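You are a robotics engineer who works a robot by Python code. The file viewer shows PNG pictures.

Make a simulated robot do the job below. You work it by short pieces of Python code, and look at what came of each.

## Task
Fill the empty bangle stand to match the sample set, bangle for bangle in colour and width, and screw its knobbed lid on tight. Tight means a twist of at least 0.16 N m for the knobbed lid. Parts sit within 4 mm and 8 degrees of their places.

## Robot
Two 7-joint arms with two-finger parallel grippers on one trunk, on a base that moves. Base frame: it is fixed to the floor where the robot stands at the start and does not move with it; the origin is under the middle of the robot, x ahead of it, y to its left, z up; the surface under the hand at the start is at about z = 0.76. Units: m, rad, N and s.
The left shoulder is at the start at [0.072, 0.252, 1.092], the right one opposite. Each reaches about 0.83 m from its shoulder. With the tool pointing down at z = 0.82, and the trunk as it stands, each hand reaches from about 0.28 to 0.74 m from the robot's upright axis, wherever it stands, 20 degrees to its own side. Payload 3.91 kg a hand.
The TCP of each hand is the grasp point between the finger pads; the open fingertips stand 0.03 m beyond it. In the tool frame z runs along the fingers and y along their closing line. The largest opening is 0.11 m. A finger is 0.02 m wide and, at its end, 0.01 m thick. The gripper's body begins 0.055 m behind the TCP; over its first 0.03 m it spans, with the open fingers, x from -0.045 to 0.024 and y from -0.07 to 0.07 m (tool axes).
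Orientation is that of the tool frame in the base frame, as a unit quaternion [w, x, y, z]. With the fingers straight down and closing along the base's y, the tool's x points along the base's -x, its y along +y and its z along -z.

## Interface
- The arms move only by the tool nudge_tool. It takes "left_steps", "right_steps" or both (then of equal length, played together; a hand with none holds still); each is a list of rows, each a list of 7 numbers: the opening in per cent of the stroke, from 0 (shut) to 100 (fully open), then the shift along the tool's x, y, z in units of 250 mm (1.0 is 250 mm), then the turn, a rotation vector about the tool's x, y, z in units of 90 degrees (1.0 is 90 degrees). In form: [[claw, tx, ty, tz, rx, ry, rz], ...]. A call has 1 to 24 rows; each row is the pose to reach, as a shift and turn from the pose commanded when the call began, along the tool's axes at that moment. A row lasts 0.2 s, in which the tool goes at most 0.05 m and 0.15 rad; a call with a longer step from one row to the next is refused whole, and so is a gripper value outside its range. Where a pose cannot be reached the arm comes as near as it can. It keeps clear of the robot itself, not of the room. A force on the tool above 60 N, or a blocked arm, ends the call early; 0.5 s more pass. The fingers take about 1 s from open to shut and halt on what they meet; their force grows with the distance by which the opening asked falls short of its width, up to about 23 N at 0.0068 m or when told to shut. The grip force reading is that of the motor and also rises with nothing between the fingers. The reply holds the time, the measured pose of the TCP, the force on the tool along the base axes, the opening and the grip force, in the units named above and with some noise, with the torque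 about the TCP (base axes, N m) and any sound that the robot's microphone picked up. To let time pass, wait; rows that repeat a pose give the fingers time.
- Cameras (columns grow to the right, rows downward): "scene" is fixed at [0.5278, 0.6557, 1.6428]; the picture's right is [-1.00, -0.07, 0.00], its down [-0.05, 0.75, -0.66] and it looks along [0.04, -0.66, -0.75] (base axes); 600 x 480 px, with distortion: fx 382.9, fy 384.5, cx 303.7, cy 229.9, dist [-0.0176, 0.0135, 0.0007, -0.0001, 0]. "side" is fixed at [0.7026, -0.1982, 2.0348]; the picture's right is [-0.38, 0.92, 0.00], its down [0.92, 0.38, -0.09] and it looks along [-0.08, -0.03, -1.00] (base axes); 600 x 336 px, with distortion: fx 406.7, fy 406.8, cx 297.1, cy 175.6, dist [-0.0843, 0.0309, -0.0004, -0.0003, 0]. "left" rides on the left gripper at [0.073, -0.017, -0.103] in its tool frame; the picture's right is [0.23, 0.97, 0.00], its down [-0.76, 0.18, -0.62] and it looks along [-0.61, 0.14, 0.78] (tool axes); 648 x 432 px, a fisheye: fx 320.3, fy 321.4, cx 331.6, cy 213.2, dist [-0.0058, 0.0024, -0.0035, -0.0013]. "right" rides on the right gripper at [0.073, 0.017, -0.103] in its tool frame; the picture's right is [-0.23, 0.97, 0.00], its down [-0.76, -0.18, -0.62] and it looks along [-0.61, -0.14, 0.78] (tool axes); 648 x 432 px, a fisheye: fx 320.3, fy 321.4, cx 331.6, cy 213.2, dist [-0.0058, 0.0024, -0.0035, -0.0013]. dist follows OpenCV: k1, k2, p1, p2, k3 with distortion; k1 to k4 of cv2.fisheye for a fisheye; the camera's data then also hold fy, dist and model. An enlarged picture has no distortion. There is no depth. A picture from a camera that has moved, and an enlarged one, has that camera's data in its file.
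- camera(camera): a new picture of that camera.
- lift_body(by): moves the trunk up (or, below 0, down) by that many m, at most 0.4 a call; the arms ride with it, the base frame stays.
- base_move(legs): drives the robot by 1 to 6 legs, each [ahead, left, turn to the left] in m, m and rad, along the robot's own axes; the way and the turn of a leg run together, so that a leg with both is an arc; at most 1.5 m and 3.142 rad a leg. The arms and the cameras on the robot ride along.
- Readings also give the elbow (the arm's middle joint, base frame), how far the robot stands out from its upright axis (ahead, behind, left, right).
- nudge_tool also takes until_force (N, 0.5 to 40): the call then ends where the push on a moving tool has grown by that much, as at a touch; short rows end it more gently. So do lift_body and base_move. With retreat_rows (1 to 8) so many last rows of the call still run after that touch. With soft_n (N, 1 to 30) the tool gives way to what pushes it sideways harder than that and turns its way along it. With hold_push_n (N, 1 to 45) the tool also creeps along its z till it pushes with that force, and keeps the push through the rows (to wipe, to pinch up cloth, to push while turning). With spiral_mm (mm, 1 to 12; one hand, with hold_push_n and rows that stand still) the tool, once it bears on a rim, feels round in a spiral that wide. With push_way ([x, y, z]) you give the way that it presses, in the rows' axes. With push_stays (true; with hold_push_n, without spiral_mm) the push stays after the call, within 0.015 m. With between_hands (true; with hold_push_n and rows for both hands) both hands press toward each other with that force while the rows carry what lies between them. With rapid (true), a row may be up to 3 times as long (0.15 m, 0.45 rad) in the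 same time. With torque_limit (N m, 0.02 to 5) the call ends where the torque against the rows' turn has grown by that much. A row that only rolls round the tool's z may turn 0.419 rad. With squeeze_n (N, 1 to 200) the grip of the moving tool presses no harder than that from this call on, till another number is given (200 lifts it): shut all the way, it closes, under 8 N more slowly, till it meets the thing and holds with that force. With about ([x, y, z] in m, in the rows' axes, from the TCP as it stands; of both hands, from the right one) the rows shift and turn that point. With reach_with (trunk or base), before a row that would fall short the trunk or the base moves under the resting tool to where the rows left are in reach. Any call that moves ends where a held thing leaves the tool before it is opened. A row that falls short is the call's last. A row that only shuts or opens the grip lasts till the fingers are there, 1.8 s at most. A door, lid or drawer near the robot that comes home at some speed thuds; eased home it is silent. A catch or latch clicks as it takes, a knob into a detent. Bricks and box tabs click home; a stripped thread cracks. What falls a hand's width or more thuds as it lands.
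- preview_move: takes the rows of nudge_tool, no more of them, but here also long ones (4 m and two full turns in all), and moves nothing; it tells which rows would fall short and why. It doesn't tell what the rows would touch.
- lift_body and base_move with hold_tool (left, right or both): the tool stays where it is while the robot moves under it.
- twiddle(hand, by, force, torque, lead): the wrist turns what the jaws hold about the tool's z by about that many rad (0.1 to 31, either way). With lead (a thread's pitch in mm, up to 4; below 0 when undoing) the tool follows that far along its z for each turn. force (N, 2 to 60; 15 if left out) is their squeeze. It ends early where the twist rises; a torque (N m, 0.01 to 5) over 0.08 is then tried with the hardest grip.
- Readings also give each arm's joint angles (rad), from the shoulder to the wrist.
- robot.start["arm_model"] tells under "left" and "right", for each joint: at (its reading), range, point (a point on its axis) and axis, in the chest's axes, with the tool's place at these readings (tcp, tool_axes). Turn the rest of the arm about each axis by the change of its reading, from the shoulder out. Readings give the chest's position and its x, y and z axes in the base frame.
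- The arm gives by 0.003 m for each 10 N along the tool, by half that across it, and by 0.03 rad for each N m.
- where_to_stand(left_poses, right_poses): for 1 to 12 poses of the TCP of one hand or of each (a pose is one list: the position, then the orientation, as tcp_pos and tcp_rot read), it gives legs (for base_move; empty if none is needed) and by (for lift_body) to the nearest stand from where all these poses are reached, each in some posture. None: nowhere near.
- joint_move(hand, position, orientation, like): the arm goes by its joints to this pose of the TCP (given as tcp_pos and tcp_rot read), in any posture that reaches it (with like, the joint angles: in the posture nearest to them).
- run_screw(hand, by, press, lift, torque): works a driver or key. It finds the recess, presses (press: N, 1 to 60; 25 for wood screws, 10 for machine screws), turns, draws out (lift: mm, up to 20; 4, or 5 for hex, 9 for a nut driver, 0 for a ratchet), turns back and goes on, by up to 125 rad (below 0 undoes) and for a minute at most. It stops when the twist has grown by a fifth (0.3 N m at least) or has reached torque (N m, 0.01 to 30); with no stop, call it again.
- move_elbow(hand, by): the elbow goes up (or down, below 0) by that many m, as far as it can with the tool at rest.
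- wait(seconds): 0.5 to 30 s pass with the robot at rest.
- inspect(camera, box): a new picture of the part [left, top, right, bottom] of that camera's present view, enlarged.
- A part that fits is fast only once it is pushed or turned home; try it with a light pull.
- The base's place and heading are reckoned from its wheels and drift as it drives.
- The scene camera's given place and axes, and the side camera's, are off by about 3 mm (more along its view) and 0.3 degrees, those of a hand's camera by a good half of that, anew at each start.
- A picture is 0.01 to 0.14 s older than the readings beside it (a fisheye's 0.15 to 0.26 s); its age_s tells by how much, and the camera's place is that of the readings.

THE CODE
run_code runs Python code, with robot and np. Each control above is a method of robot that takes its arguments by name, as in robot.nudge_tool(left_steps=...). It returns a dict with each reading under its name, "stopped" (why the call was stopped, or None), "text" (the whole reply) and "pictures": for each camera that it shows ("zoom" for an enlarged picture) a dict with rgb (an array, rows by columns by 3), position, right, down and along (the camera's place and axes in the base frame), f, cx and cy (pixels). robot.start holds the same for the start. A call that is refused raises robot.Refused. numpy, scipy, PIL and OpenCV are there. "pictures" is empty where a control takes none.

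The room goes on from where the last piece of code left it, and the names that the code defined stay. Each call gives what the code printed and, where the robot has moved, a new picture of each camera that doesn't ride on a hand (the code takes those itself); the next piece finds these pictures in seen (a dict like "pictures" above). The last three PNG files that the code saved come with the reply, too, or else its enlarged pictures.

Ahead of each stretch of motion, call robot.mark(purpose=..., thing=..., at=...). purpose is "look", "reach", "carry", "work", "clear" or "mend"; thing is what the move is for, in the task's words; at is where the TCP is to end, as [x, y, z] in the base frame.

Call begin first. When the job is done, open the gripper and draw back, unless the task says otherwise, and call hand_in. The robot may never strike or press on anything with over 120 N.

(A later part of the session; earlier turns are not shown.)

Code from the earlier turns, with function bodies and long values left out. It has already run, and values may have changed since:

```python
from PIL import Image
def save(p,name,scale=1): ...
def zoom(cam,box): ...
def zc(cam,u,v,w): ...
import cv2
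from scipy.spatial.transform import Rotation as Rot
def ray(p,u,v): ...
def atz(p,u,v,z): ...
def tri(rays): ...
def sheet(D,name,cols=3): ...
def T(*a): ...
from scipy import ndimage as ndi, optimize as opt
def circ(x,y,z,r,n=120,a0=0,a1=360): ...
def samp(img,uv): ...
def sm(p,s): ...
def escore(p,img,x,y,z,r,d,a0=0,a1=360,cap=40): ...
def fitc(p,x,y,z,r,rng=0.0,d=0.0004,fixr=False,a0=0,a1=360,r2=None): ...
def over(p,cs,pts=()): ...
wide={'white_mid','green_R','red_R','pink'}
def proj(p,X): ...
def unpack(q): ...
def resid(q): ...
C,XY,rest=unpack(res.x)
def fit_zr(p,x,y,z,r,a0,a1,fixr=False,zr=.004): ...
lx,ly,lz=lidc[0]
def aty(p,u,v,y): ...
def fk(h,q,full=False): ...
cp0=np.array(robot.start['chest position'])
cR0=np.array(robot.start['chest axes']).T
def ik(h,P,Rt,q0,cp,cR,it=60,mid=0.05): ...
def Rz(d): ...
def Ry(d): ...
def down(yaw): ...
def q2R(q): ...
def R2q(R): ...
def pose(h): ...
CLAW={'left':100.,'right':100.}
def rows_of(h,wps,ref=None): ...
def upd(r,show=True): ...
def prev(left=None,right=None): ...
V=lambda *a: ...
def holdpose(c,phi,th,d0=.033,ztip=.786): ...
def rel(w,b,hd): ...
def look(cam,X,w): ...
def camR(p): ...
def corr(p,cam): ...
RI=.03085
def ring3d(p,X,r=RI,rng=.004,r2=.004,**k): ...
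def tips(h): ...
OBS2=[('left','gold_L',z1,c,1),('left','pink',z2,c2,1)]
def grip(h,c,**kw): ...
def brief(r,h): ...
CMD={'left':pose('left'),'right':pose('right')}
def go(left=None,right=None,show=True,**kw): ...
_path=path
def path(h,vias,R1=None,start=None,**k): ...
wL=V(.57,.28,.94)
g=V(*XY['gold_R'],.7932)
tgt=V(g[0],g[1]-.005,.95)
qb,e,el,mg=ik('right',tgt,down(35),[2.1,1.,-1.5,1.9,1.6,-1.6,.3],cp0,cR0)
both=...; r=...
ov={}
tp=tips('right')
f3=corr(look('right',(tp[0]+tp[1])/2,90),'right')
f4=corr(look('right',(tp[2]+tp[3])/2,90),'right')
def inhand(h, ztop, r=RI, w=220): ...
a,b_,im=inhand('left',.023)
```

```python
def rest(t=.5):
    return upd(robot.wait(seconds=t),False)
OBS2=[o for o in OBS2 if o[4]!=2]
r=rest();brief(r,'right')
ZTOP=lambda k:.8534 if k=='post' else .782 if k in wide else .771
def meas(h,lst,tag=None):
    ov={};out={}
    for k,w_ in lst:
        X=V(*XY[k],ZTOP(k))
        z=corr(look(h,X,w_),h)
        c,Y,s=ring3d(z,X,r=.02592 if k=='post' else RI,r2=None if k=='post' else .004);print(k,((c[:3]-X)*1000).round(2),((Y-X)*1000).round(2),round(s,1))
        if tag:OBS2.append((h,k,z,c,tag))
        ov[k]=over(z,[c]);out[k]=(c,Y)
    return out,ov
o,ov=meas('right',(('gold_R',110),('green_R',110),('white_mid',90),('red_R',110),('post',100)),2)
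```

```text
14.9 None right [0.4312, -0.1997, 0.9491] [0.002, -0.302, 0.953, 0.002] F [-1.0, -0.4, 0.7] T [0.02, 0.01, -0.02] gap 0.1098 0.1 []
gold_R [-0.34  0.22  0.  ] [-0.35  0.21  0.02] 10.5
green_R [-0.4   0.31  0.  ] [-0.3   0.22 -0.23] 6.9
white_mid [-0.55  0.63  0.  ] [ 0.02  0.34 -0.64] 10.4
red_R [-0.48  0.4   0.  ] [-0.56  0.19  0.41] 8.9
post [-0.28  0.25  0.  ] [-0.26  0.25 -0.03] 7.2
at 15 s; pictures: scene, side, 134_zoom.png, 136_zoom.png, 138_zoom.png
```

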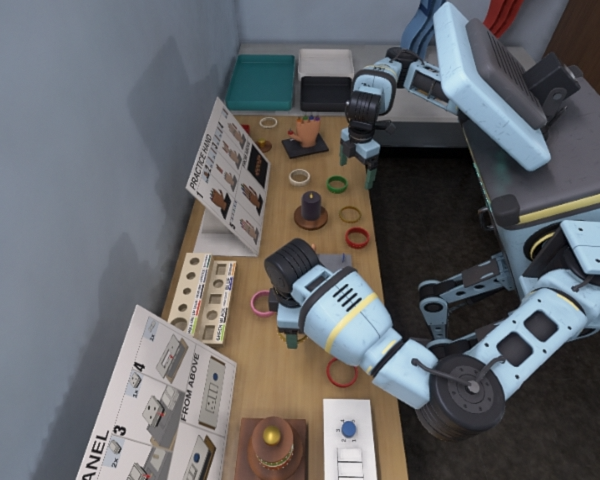

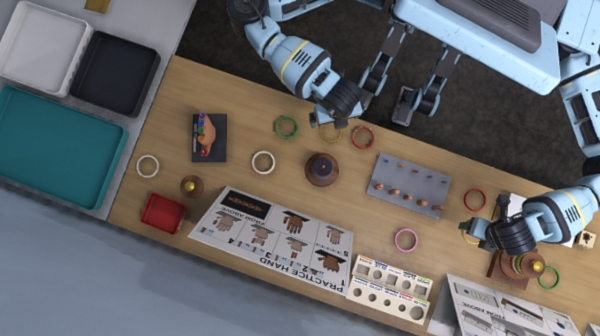

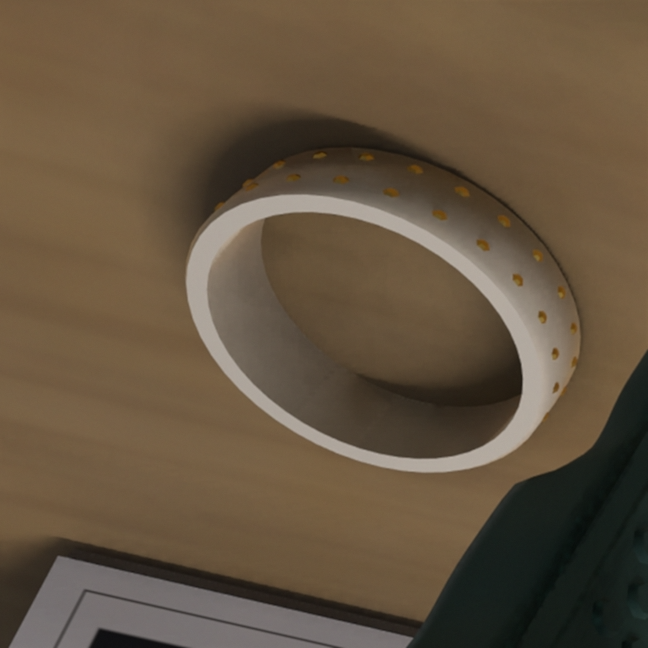

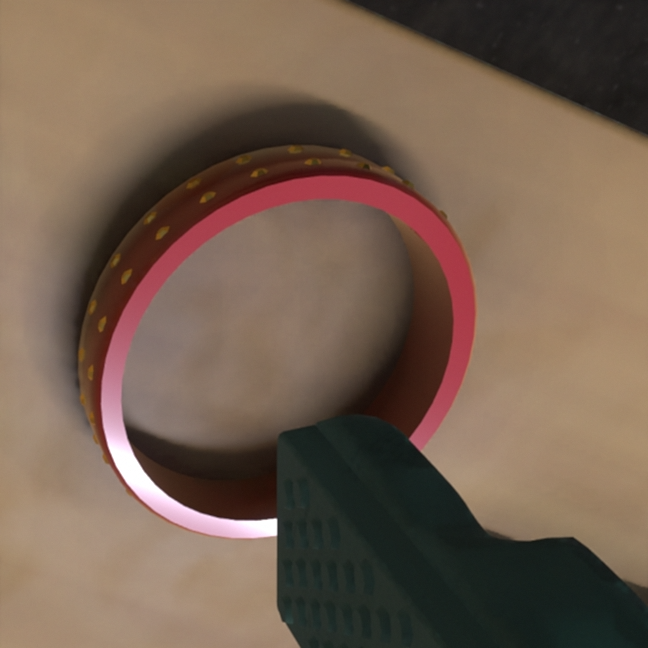

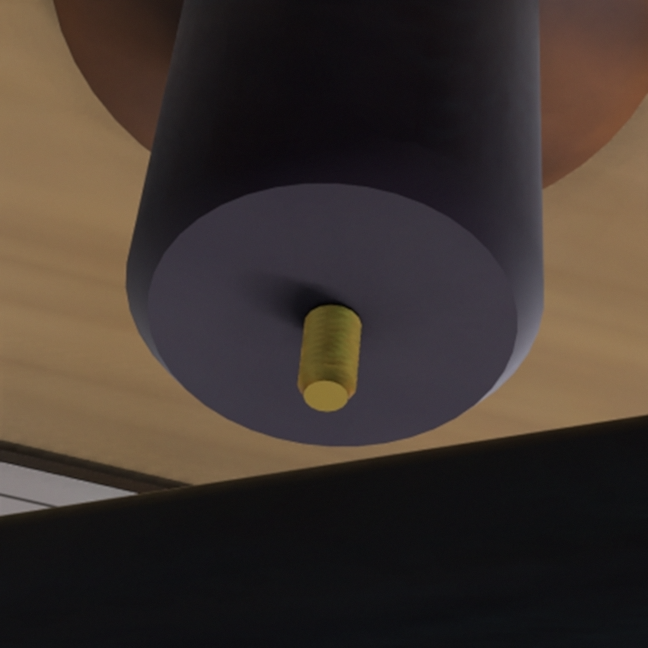

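```python
def land(h,vias,R1=None,claw=None,steps=(.012,.007,.0035,.0012,0),**k):
    e=np.array(vias[-1],float)
    w=path(h,list(vias[:-1])+[e+[0,0,steps[0]]],R1,claw=claw,**k)
    return w+[(e+[0,0,s],w[-1][1],w[-1][2]) for s in steps[1:]]
g=V(.4305,-.1946,.7937)
r=go(right=land('right',[g+[0,0,.08],g],down(35),claw=82))
if r['stopped'] is None and np.abs(pose('right')[0]-g).max()<.0015:
    r=grip('right',0,squeeze_n=10)
    a,b_,im=inhand('right',.023);save(im,'c.png')
```

```text
17.1 None right [0.4313, -0.1944, 0.7943] [0.002, -0.302, 0.953, 0.001] F [0.8, 0.5, -0.9] T [0.01, 0.03, -0.01] gap 0.09 0.0 ["right joints allow a turn about the tool's z of: [2.443, -3.665]"]
   err mm [0.8 0.2 0.6] deg [ 0.18 -0.18  0.17]
18.5 None right [0.431, -0.194, 0.7937] [0.002, -0.302, 0.953, 0.001] F [-0.3, 1.0, -0.8] T [-0.02, 0.0, 0.01] gap 0.0711 8.6 ["right joints allow a turn about the tool's z of: [2.443, -3.665]"]
right ring top centre in tool mm [ 0.73 -0.79 24.14] tilt deg [0.11 0.15]
at 19 s; pictures: scene, side, c.png
```

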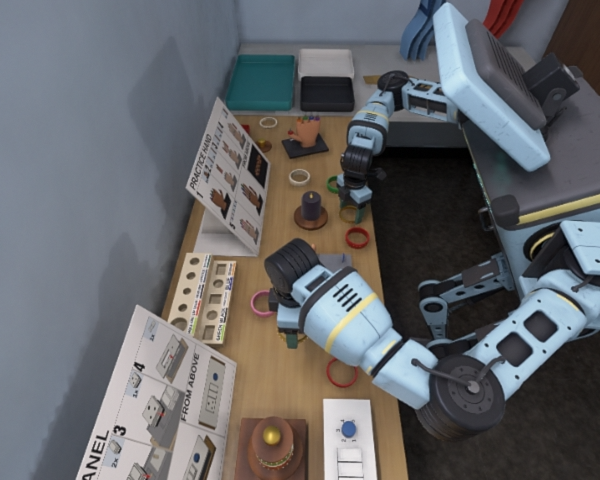

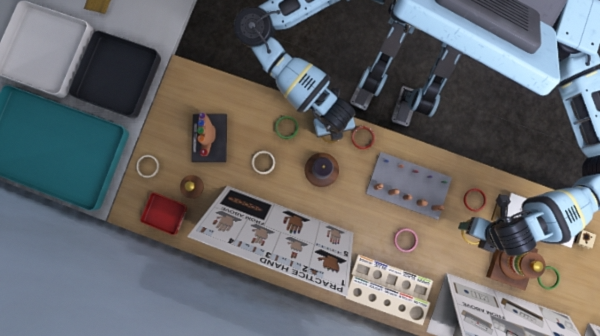

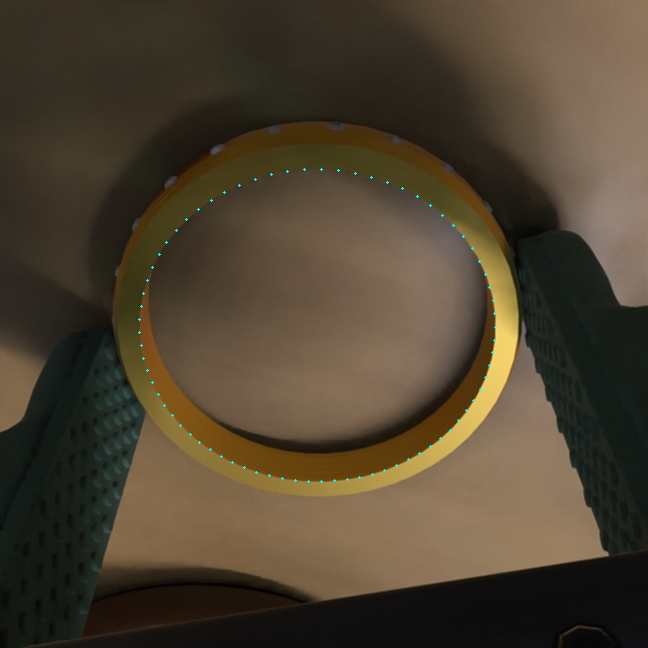

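```python
post=V(.5543,-.1751,0)
robot.mark(purpose='carry',thing='narrow gold bangle (near one)',at=[post[0],post[1],.816])
def to_post(h,z,via,R1=None,**k):
    return go(**{h:land(h,via+[post+[0,0,z]],R1,steps=(.006,.002,0),vmax=.032,**k)})
r=to_post('right',.895,[V(g[0],g[1],.932),post+[0,0,.932]])
def align(h,ztop):
    r=rest();brief(r,h)
    a,tl,im=inhand(h,ztop)
    P,R=pose(h);ringc=P+R@a
    X=V(post[0],post[1],.8534)
    z=corr(look(h,P+R@V(0,0,.03),240),h)
    c,Y,s=ring3d(z,X,r=.02592,r2=None,rng=.004)
    print('post at z',(c*1000).round(2),'free',(Y*1000).round(2),'ring',(ringc*1000).round(2),'post-ring',((c[:2]-ringc[:2])*1000).round(2),((Y[:2]-ringc[:2])*1000).round(2))
    zs=corr(look('scene',X,60),'scene')
    sheet({'a':im,'b':over(z,[c],[[c[0],c[1],.8673]]),'sc':zs},'a.png')
    return c,Y,ringc
c,Y,rc=align('right',.023)
```

```text
21.4 None right [0.5551, -0.1748, 0.8945] [0.002, -0.302, 0.953, 0.0] F [-0.1, 1.1, -1.3] T [-0.01, 0.04, 0.02] gap 0.0711 8.6 ["right joints allow a turn about the tool's z of: [2.618, -3.316]"]
   err mm [ 0.8  0.3 -0.5] deg [ 0.07 -0.22  0.17]
21.9 None right [0.555, -0.1746, 0.8946] [0.002, -0.302, 0.953, 0.001] F [0.1, 0.5, 0.3] T [0.03, 0.02, -0.02] gap 0.0711 8.2 []
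right ring top centre in tool mm [ 0.79 -0.85 23.66] tilt deg [0.12 0.38]
post at z [ 555.2  -176.36  853.4    25.7 ] free [ 555.8  -176.13  852.15] ring [ 554.92 -175.67  870.93] post-ring [ 0.27 -0.69] [ 0.88 -0.45]
at 22 s; pictures: scene, side, a.png
```

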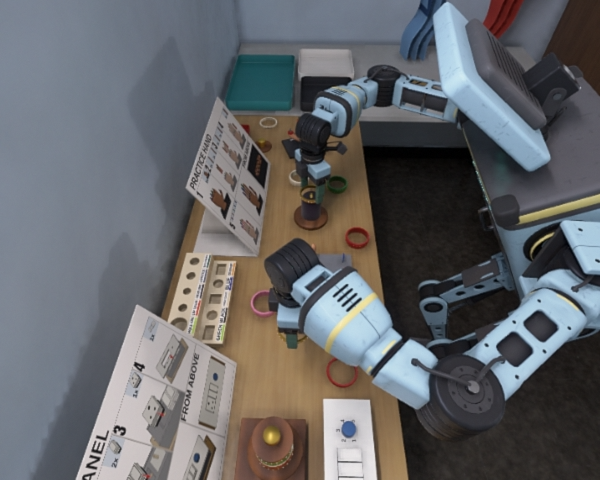

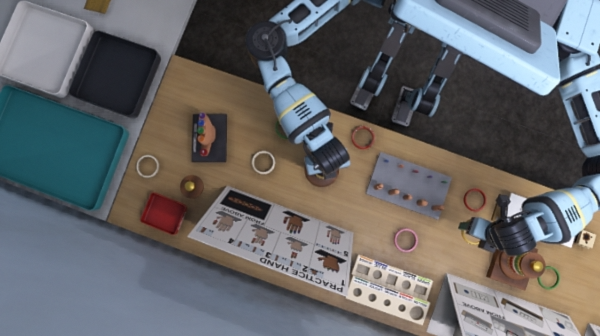

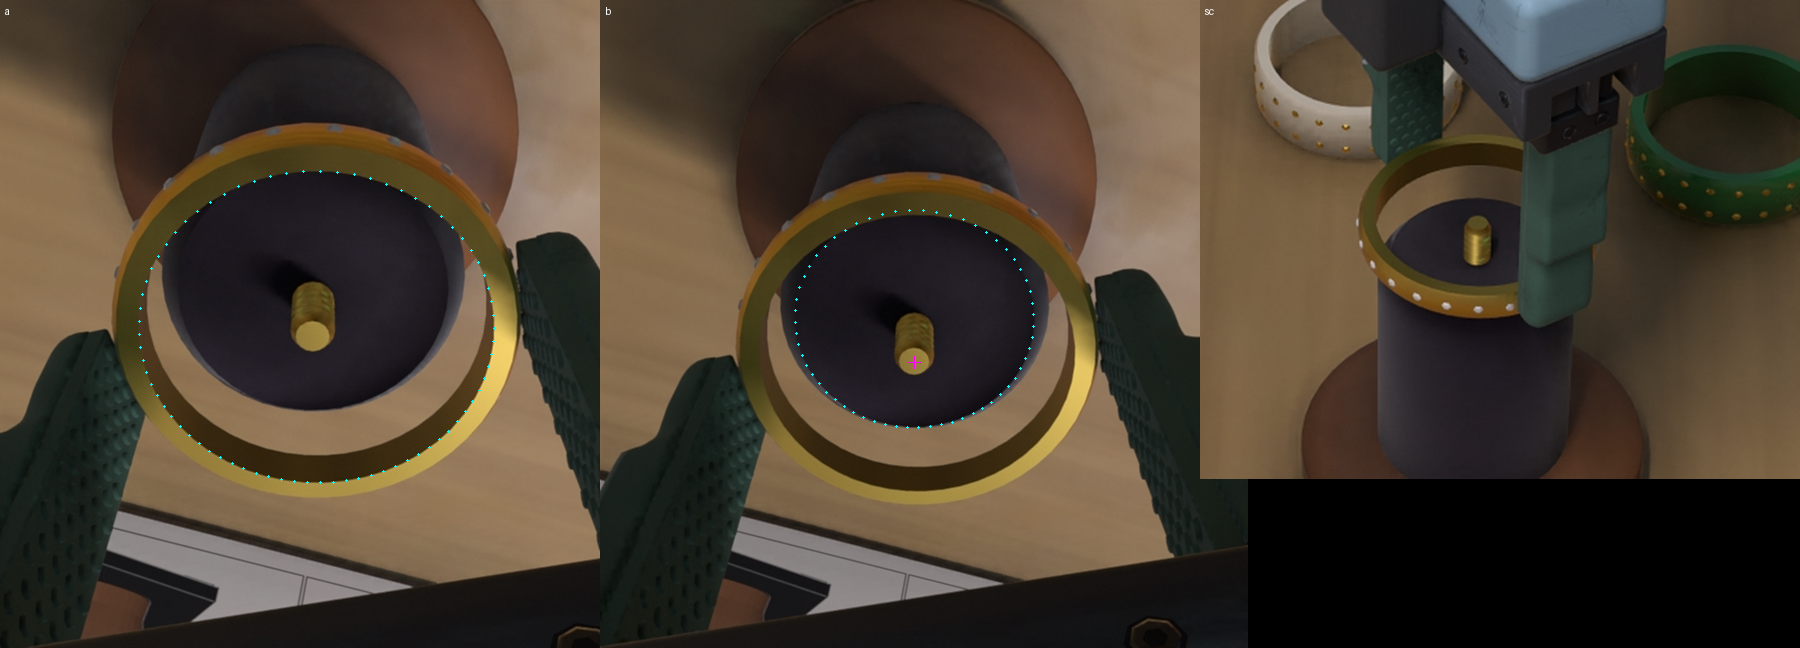

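```python
def slide(h,dxy,zend,uf=4):
    P,R=CMD[h];e=V(P[0]+dxy[0],P[1]+dxy[1],zend);w=[]
    z=P[2]-.002
    while z>zend+.005:
        w.append((V(e[0],e[1],z),R,CLAW[h]));z-=.005
    z0=w[-1][0][2] if w else P[2]
    w+=[(V(e[0],e[1],zend+(z0-zend)*f),R,CLAW[h]) for f in(.55,.22,0)]
    return go(**{h:w},until_force=uf)
r=slide('right',(.0006,-.0005),.8148)
def peek(h=None,name='a.png'):
    D={'sc':look('scene',V(*XY['post'],.82),64),'sd':look('side',V(*XY['post'],.82),80)}
    if h:D['h']=robot.camera(camera=h)['pictures'][h]
    sheet(D,name)
peek('right')
```

```text
26.0 None right [0.5545, -0.1744, 0.8133] [0.002, -0.302, 0.953, 0.001] F [0.8, 0.0, -1.0] T [-0.03, 0.03, 0.01] gap 0.0711 9.0 ["right joints allow a turn about the tool's z of: [2.618, -3.316]"]
   err mm [-0.4  1.2 -1.5] deg [ 0.18 -0.18  0.17]
at 26 s; pictures: scene, side, a.png
```

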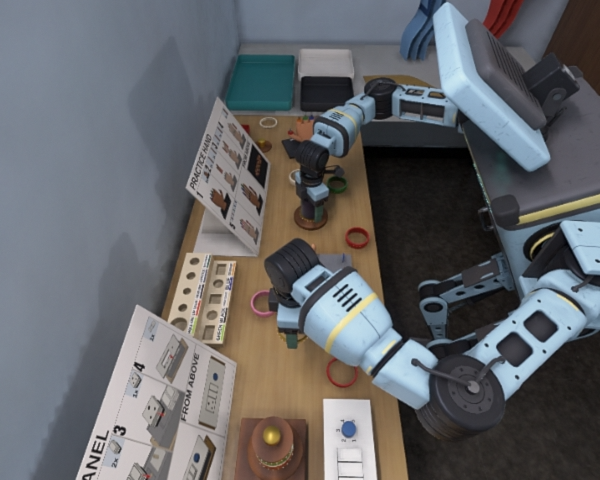

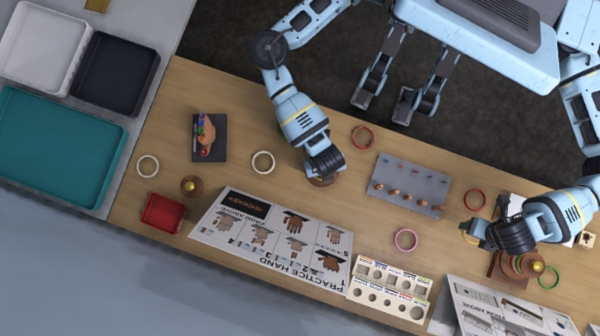

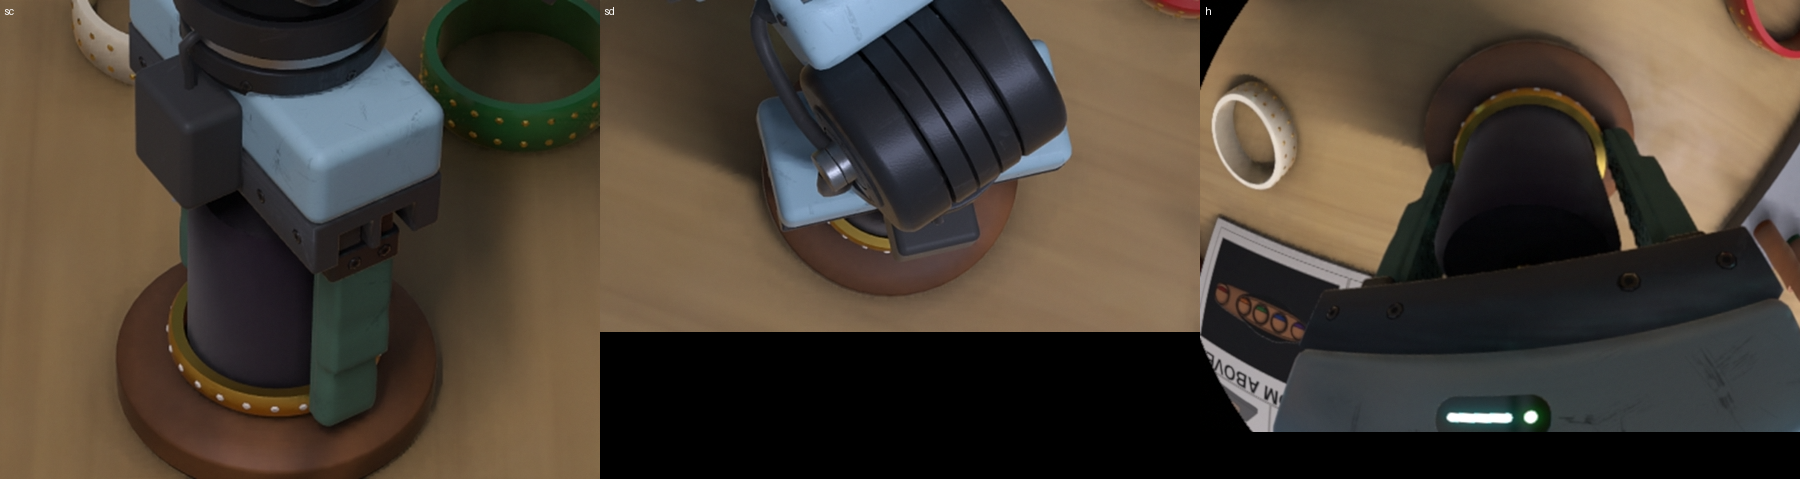

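```python
robot.mark(purpose='clear',thing='narrow gold bangle (near one)',at=CMD['right'][0].tolist())
r=grip('right',82)
g=V(.4110,-.0933,.7965)
robot.mark(purpose='reach',thing='wide red bangle',at=g.tolist())
P=CMD['right'][0]
w=land('right',[V(P[0],P[1],.87),V(P[0],P[1],.93),V(g[0],g[1],.93),V(g[0],g[1],.84),g],down(35),vmax=.036);print(len(w))
r=go(right=w)
if r['stopped'] is None and np.abs(pose('right')[0]-g).max()<.002:
    r=grip('right',0,squeeze_n=10)
    a,b_,im=inhand('right',.015,w=240);save(im,'c.png')
peek()
```

```text
26.5 None right [0.5546, -0.1746, 0.8137] [0.002, -0.302, 0.953, 0.001] F [0.4, 0.2, 0.6] T [0.01, -0.03, 0.04] gap 0.0903 0.0 ["right joints allow a turn about the tool's z of: [2.618, -3.316]"]
18
30.4 None right [0.4121, -0.0949, 0.7948] [0.0, -0.301, 0.954, 0.001] F [0.1, 0.8, -0.1] T [0.03, 0.04, 0.02] gap 0.0903 0.1 ["right joints allow a turn about the tool's z of: [2.094, -3.84]"]
   err mm [ 1.1 -1.6 -1.7] deg [0.11 0.03 0.02]
32.0 None right [0.4121, -0.095, 0.7946] [0.0, -0.301, 0.954, 0.001] F [0.7, 0.5, -0.7] T [0.02, 0.01, 0.04] gap 0.0715 8.6 ["right joints allow a turn about the tool's z of: [2.094, -3.84]"]
right ring top centre in tool mm [-1.7  -0.2  12.48] tilt deg [0.11 0.05]
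at 32 s; pictures: scene, side, c.png, a.png
```

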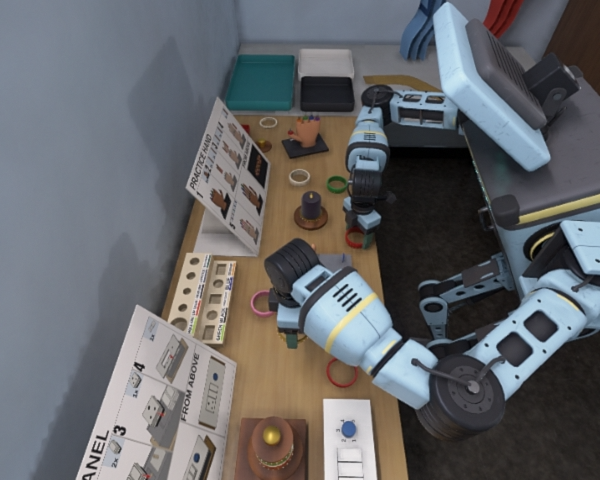

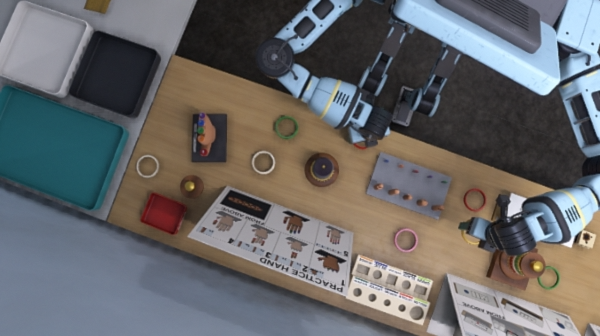

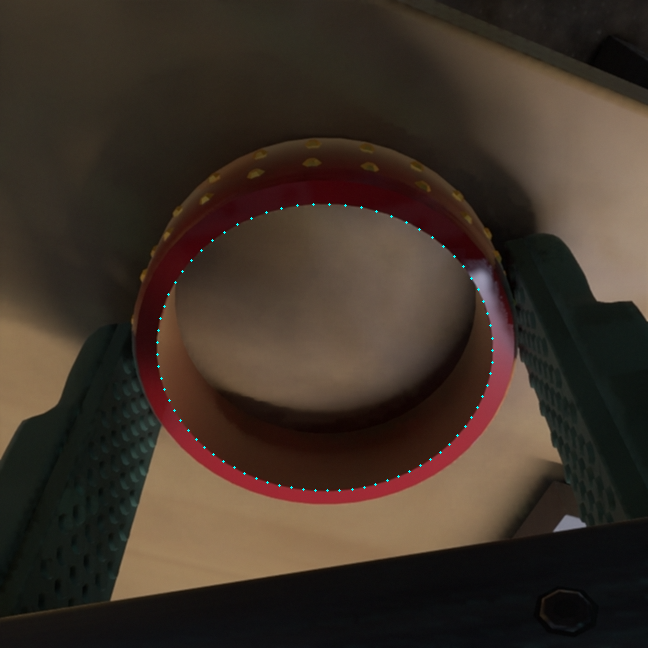

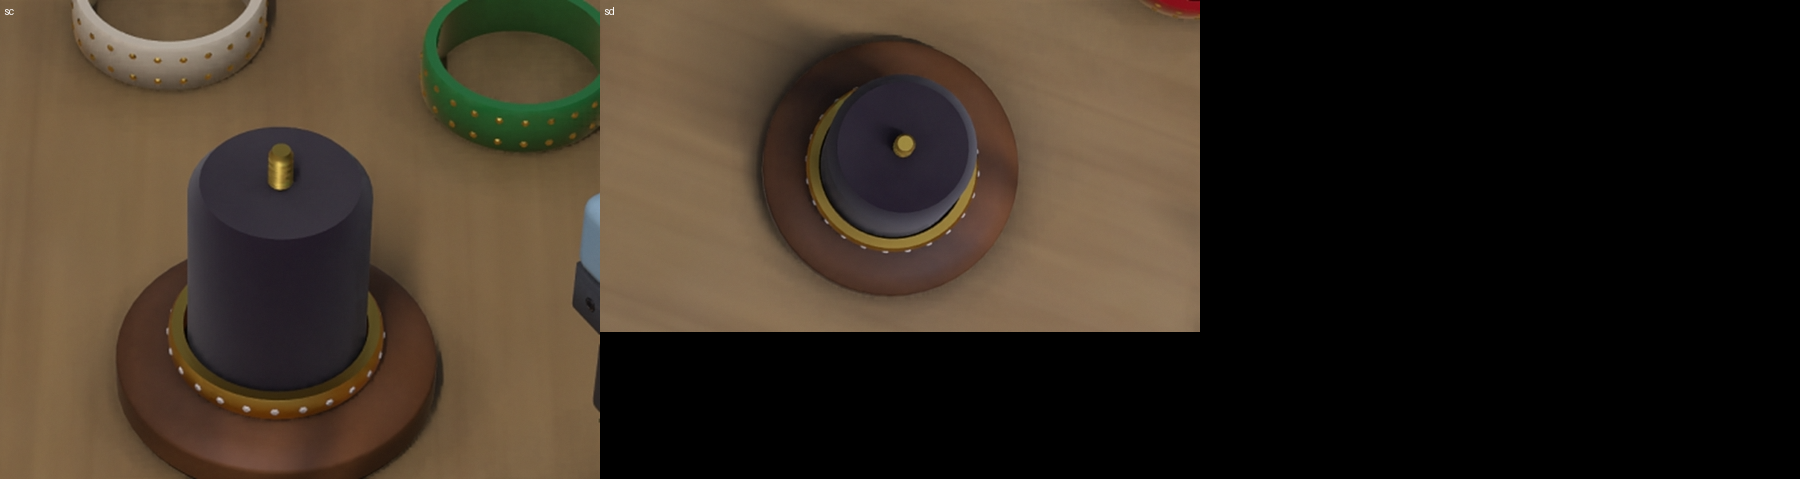

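```python
robot.mark(purpose='carry',thing='wide red bangle',at=[post[0],post[1],.823])
off=down(35)@V(a[0],0,0)
e=post-off
r=go(right=land('right',[V(g[0],g[1],.934),e+[0,0,.934],e+[0,0,.896]],steps=(.006,.002,0),vmax=.032))
c,Y,rc=align('right',.0125)
```

```text
35.1 None right [0.5521, -0.1762, 0.8947] [0.001, -0.302, 0.953, 0.0] F [-0.3, 0.3, 0.3] T [0.02, 0.04, 0.03] gap 0.0715 8.5 ["right joints allow a turn about the tool's z of: [2.618, -3.316]"]
   err mm [-0.8 -0.1 -1.3] deg [ 0.03 -0.11  0.17]
35.6 None right [0.5522, -0.1762, 0.8949] [0.0, -0.302, 0.953, 0.0] F [0.4, -0.6, -0.2] T [0.03, -0.01, 0.02] gap 0.0715 8.4 []
right ring top centre in tool mm [-1.27  0.46 13.95] tilt deg [0.01 0.16]
post at z [ 555.63 -175.49  853.4    25.87] free [ 555.76 -175.44  853.15] ring [ 552.98 -175.09  880.95] post-ring [ 2.66 -0.4 ] [ 2.78 -0.35]
at 36 s; pictures: scene, side, a.png
```

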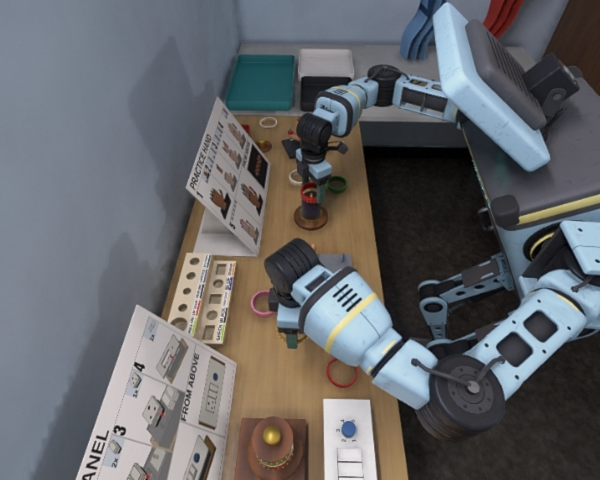

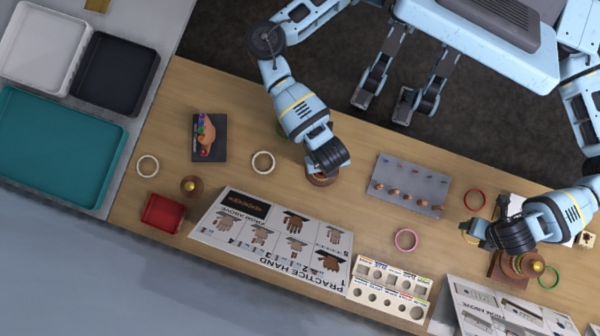

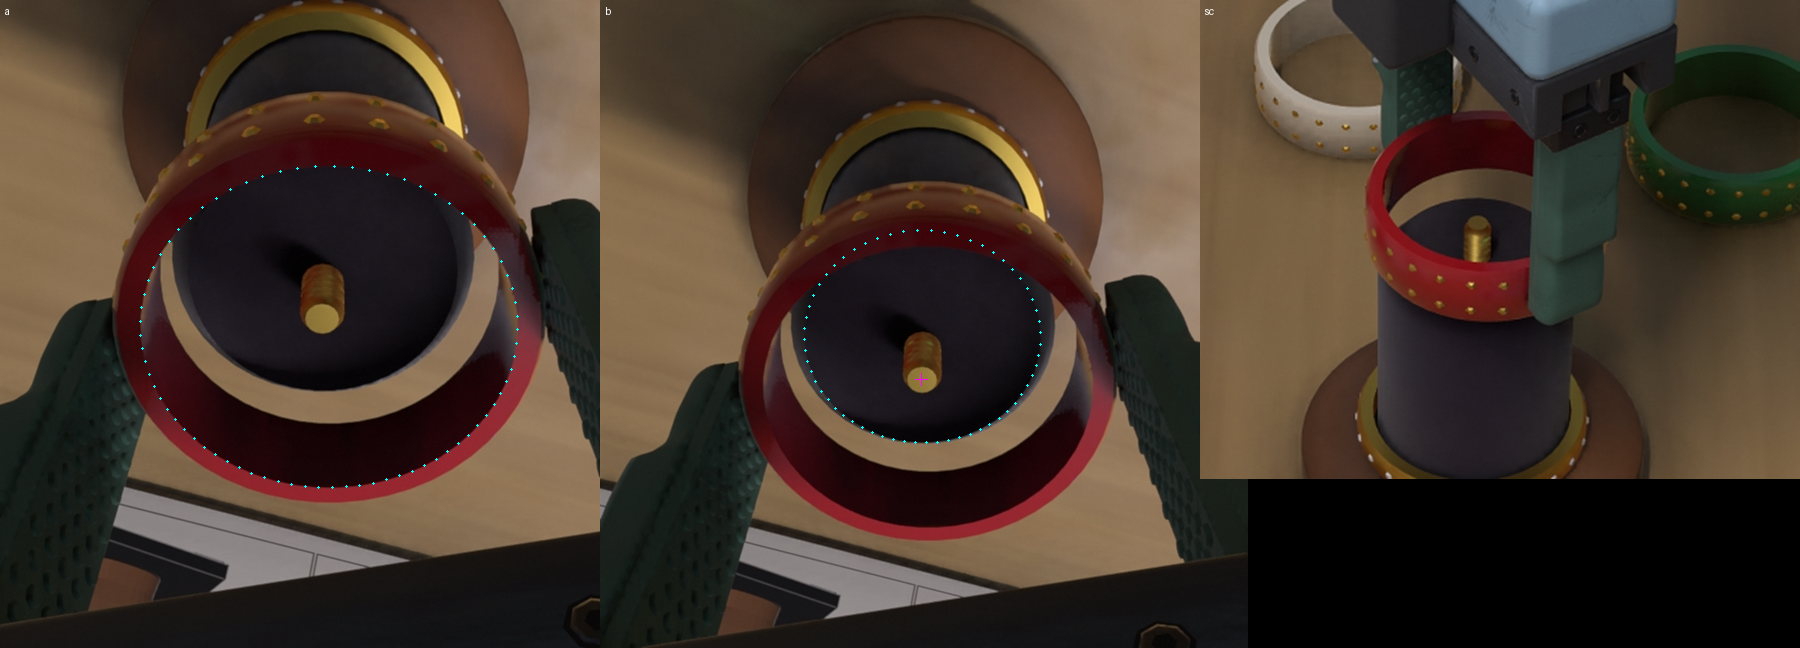

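```python
r=slide('right',(.0023,-.0008),.8234)
peek('right')
```

```text
39.5 None right [0.5554, -0.1764, 0.8231] [0.0, -0.302, 0.953, 0.0] F [-0.1, 0.8, -1.0] T [0.01, 0.04, -0.02] gap 0.0715 8.4 ["right joints allow a turn about the tool's z of: [2.618, -3.316]"]
   err mm [ 0.2  0.5 -0.3] deg [0.   0.   0.17]
at 40 s; pictures: scene, side, a.png
```

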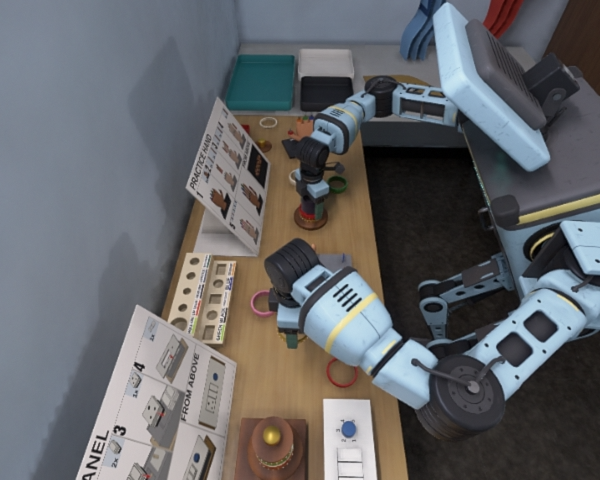

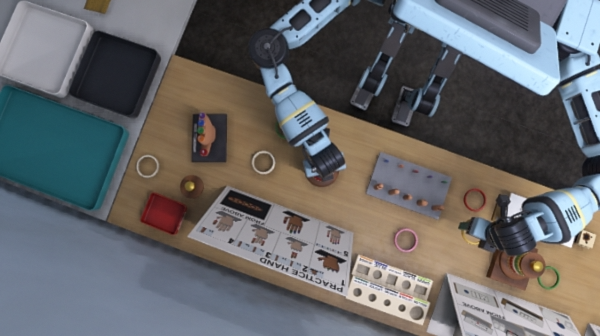

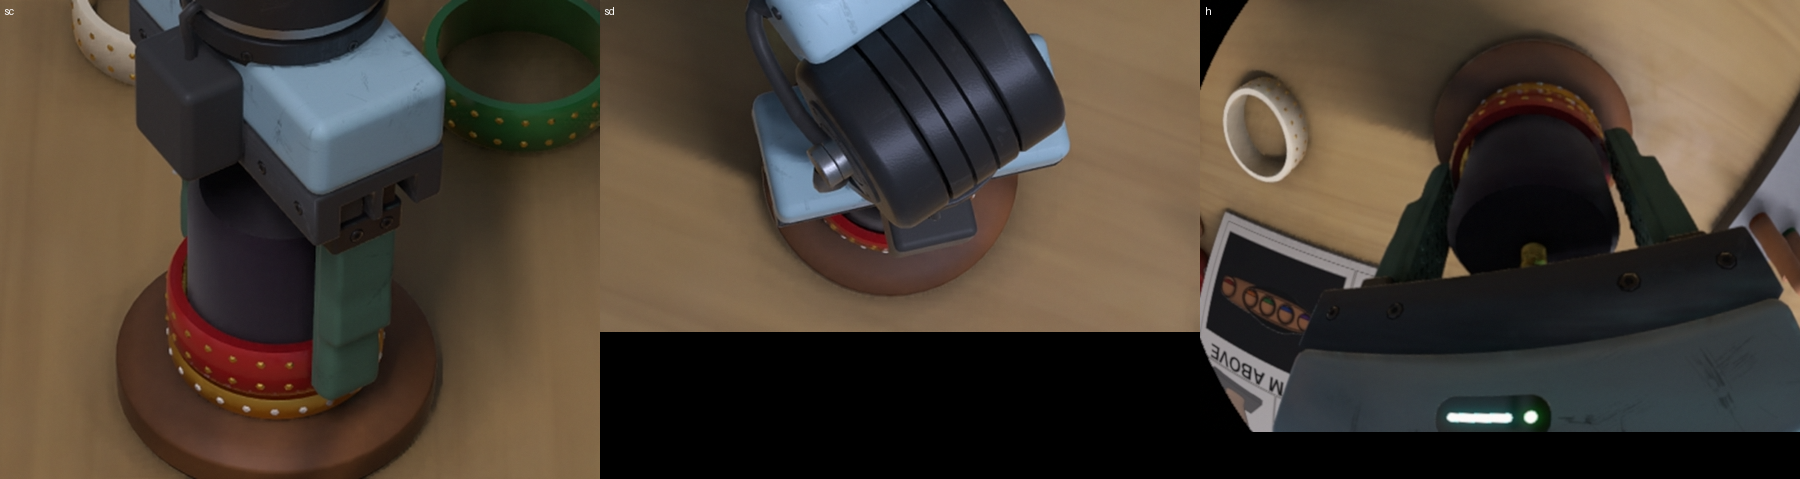

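```python
P=CMD['right'][0];up=V(.545,-.22,.965)
robot.mark(purpose='clear',thing='wide red bangle',at=up.tolist())
r=grip('right',82)
r=go(right=path('right',[V(P[0],P[1],.87),V(P[0],P[1],.95),up],vmax=.036))
peek()
if r['stopped'] is None:
    robot.mark(purpose='reach',thing='narrow white bangle',at=[*XY['white_far'],.794])
    r=upd(robot.base_move(legs=[[.028,-.2775,.347]]))
    r=rest();CMD={h:pose(h) for h in('left','right')};brief(r,'right');brief(r,'left');print(r['robot x, y, heading'])
    both('b.png')
```

```text
40.1 None right [0.5555, -0.1765, 0.823] [0.0, -0.302, 0.953, 0.0] F [0.6, 0.7, 0.3] T [0.04, 0.03, -0.01] gap 0.0905 0.0 ["right joints allow a turn about the tool's z of: [2.618, -3.316]"]
42.1 None right [0.5423, -0.2215, 0.9642] [0.0, -0.303, 0.953, 0.001] F [-0.3, -0.9, -0.5] T [0.02, -0.04, -0.02] gap 0.0905 0.1 ["right joints allow a turn about the tool's z of: [2.618, -3.316]"]
   err mm [-2.7 -1.5 -0.8] deg [0.11 0.03 0.28]
t: 45.2
left_tcp_pos: [0.5181, 0.1826, 0.9379]
left_tcp_rot: [0.0, -0.167, 0.986, 0.0]
left_ft_force: [0.7, 0.2, 0.5]
left_wrist_torque: [-0.01, 0.0, 0.01]
left_finger_gap: 0.071
left_finger_force: 8.4
left_joint angles: [2.117, 0.796, -1.485, 1.552, -1.562, 1.67, -2.386]
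left_elbow: [0.2282, 0.28, 1.0999]
right_tcp_pos: [0.6622, -0.3014, 0.9645]
right_tcp_rot: [-0.001, -0.458, 0.889, 0.0]
right_ft_force: [0.5, 0.1, -0.6]
right_wrist_torque: [-0.02, 0.03, 0.02]
right_finger_gap: 0.0905
right_finger_force: 0.1
right_joint angles: [2.183, 0.726, -1.499, 1.658, 1.644, -1.689, 0.326]
right_elbow: [0.5455, -0.5824, 1.1189]
trunk travel left (down, up): [-0.356, 0.159]
robot x, y, heading: [0.0776, -0.2713, 0.34]
stands out: [0.621, 0.305, 0.54, 0.519]
chest position: [0.1273, -0.2526, 1.1008]
chest axes: [[0.8141, 0.2858, -0.5055], [-0.3316, 0.9434, -0.0006], [0.4767, 0.1681, 0.8628]]
45.7 None right [0.6619, -0.3007, 0.9649] [-0.001, -0.458, 0.889, 0.0] F [0.0, 0.5, 0.4] T [-0.01, 0.01, 0.0] gap 0.0905 0.1 []
45.7 None left [0.5186, 0.1812, 0.9377] [-0.001, -0.167, 0.986, 0.001] F [0.2, -0.2, -0.4] T [0.01, -0.02, 0.01] gap 0.071 8.6 []
[0.0777, -0.2716, 0.34]
at 46 s; pictures: scene, side, a.png, b.png
```

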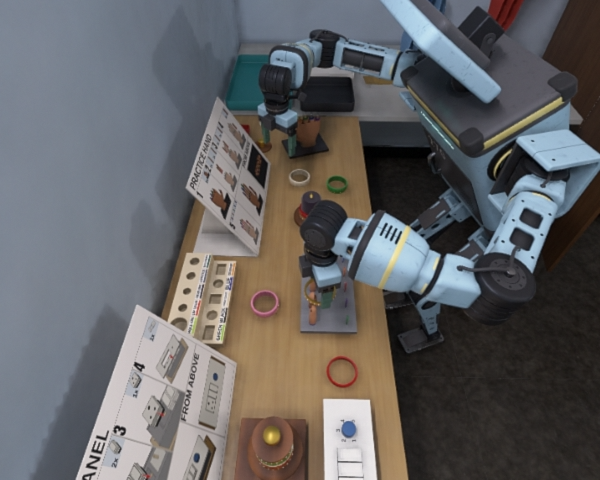

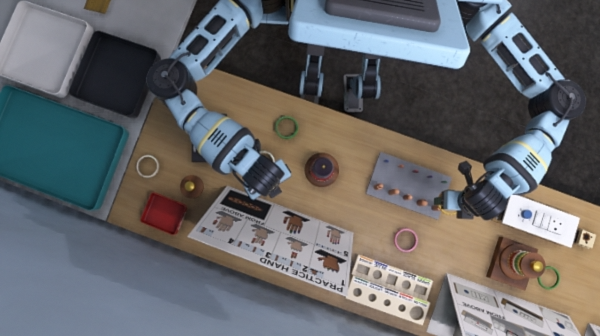

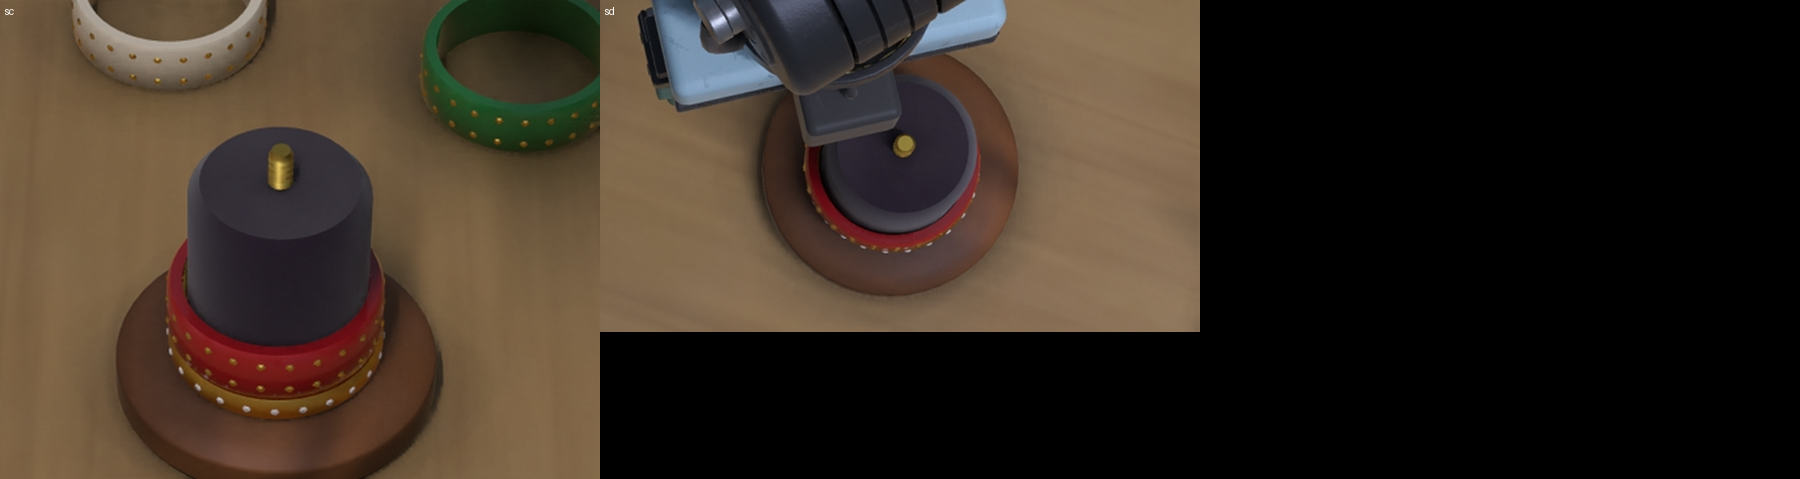

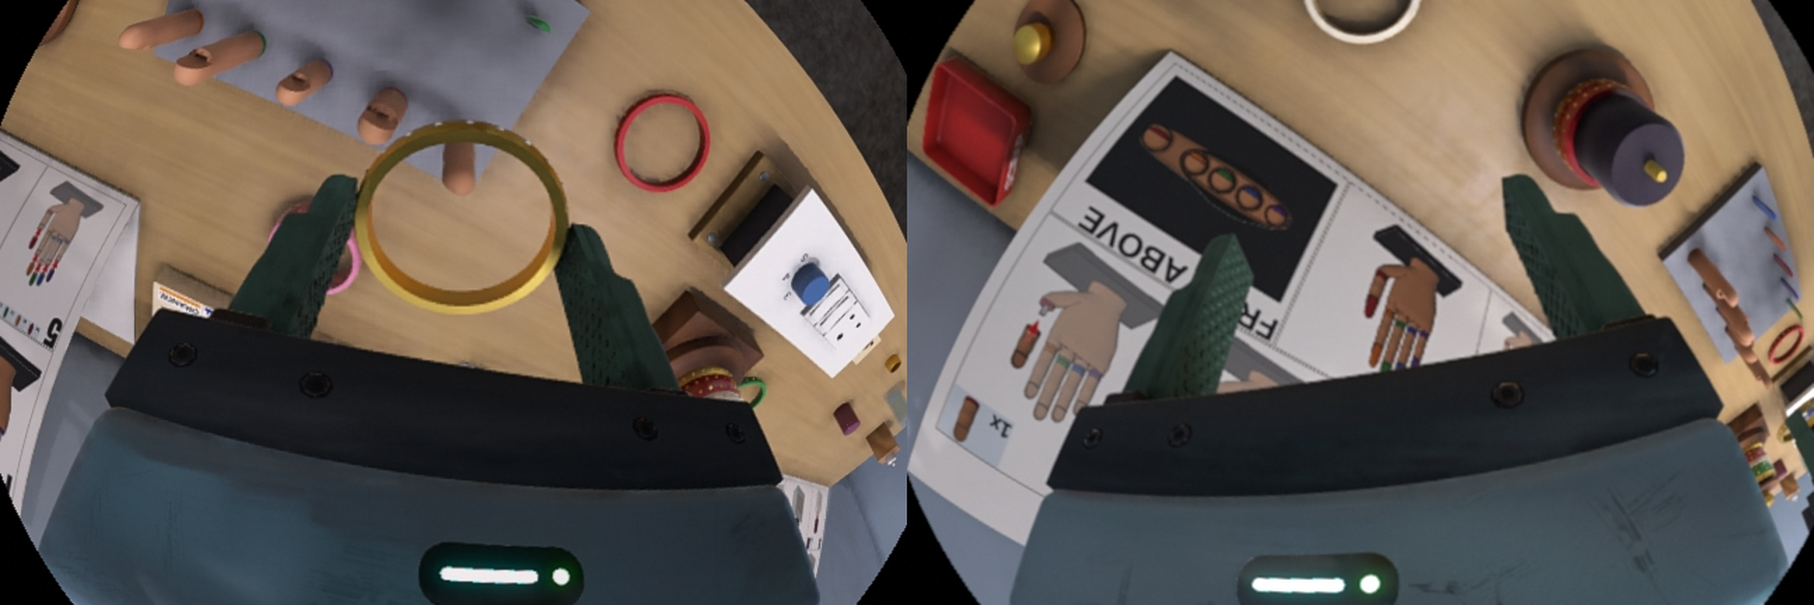

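```python
XY['lid']=V(lx,ly)
M={};ov={}
for h,k,z_,r_,w_ in(('right','post',.8534,.02592,100),('right','lid',.7687,.0369,90),('left','red_L',.771,RI,110)):
    X=V(*XY[k],z_);z=corr(look(h,X,w_),h)
    c,Y,s=ring3d(z,X,r=r_,rng=.014,r2=.004 if k=='red_L' else None);print(k,((c[:3]-X)*1000).round(2),((Y-X)*1000).round(2),round(s,1))
    M[k]=c[:2];ov[k]=over(z,[c])
sheet(ov,'a.png')
def rigid(M):
    A_=np.array([XY[k] for k in M]);B_=np.array(list(M.values()));a=A_-A_.mean(0);b=B_-B_.mean(0)
    th=np.arctan2((a[:,0]*b[:,1]-a[:,1]*b[:,0]).sum(),(a*b).sum());R2=Rz(np.degrees(th))[:2,:2];t=B_.mean(0)-R2@A_.mean(0)
    print('deg',np.degrees(th),'res',((A_@R2.T+t-B_)*1000).round(1).tolist());return lambda p:R2@np.array(p)[:2]+t
odo=rigid(M)
for k in('white_far','green_R','post','lid'):print(k,odo(XY[k]).round(4))
g=V(*odo(XY['white_far']),.794)
prev(right=[(V(.70,-.55,.97),down(25),82),(g+[0,0,.15],down(0),82),(g,down(0),82),(g+[0,0,.17],down(0),82),(V(.69,-.45,.97),down(20),82),(V(*odo(XY['post']),.93),down(40),82),(V(*odo(XY['post']),.84),down(40),82),(V(*odo(XY['green_R']),.796),down(40),82)])
```

```text
post [ 3.   -7.09  0.  ] [ 2.63 -5.82 -1.61] 7.2
lid [ 2.05 -3.66  0.  ] [ 3.89 -5.91 -3.58] 4.3
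red_L [-1.06 -6.43  0.  ] [-1.07 -6.57  0.25] 7.8
deg 0.2705949604321312 res [[-1.5, 1.2], [1.2, -1.3], [0.3, 0.1]]
white_far [ 0.7575 -0.6929]
green_R [ 0.4758 -0.3334]
post [ 0.556  -0.1812]
lid [ 0.7607 -0.5369]
every row is in reach
--
at 46 s; pictures: scene, side, a.png
```

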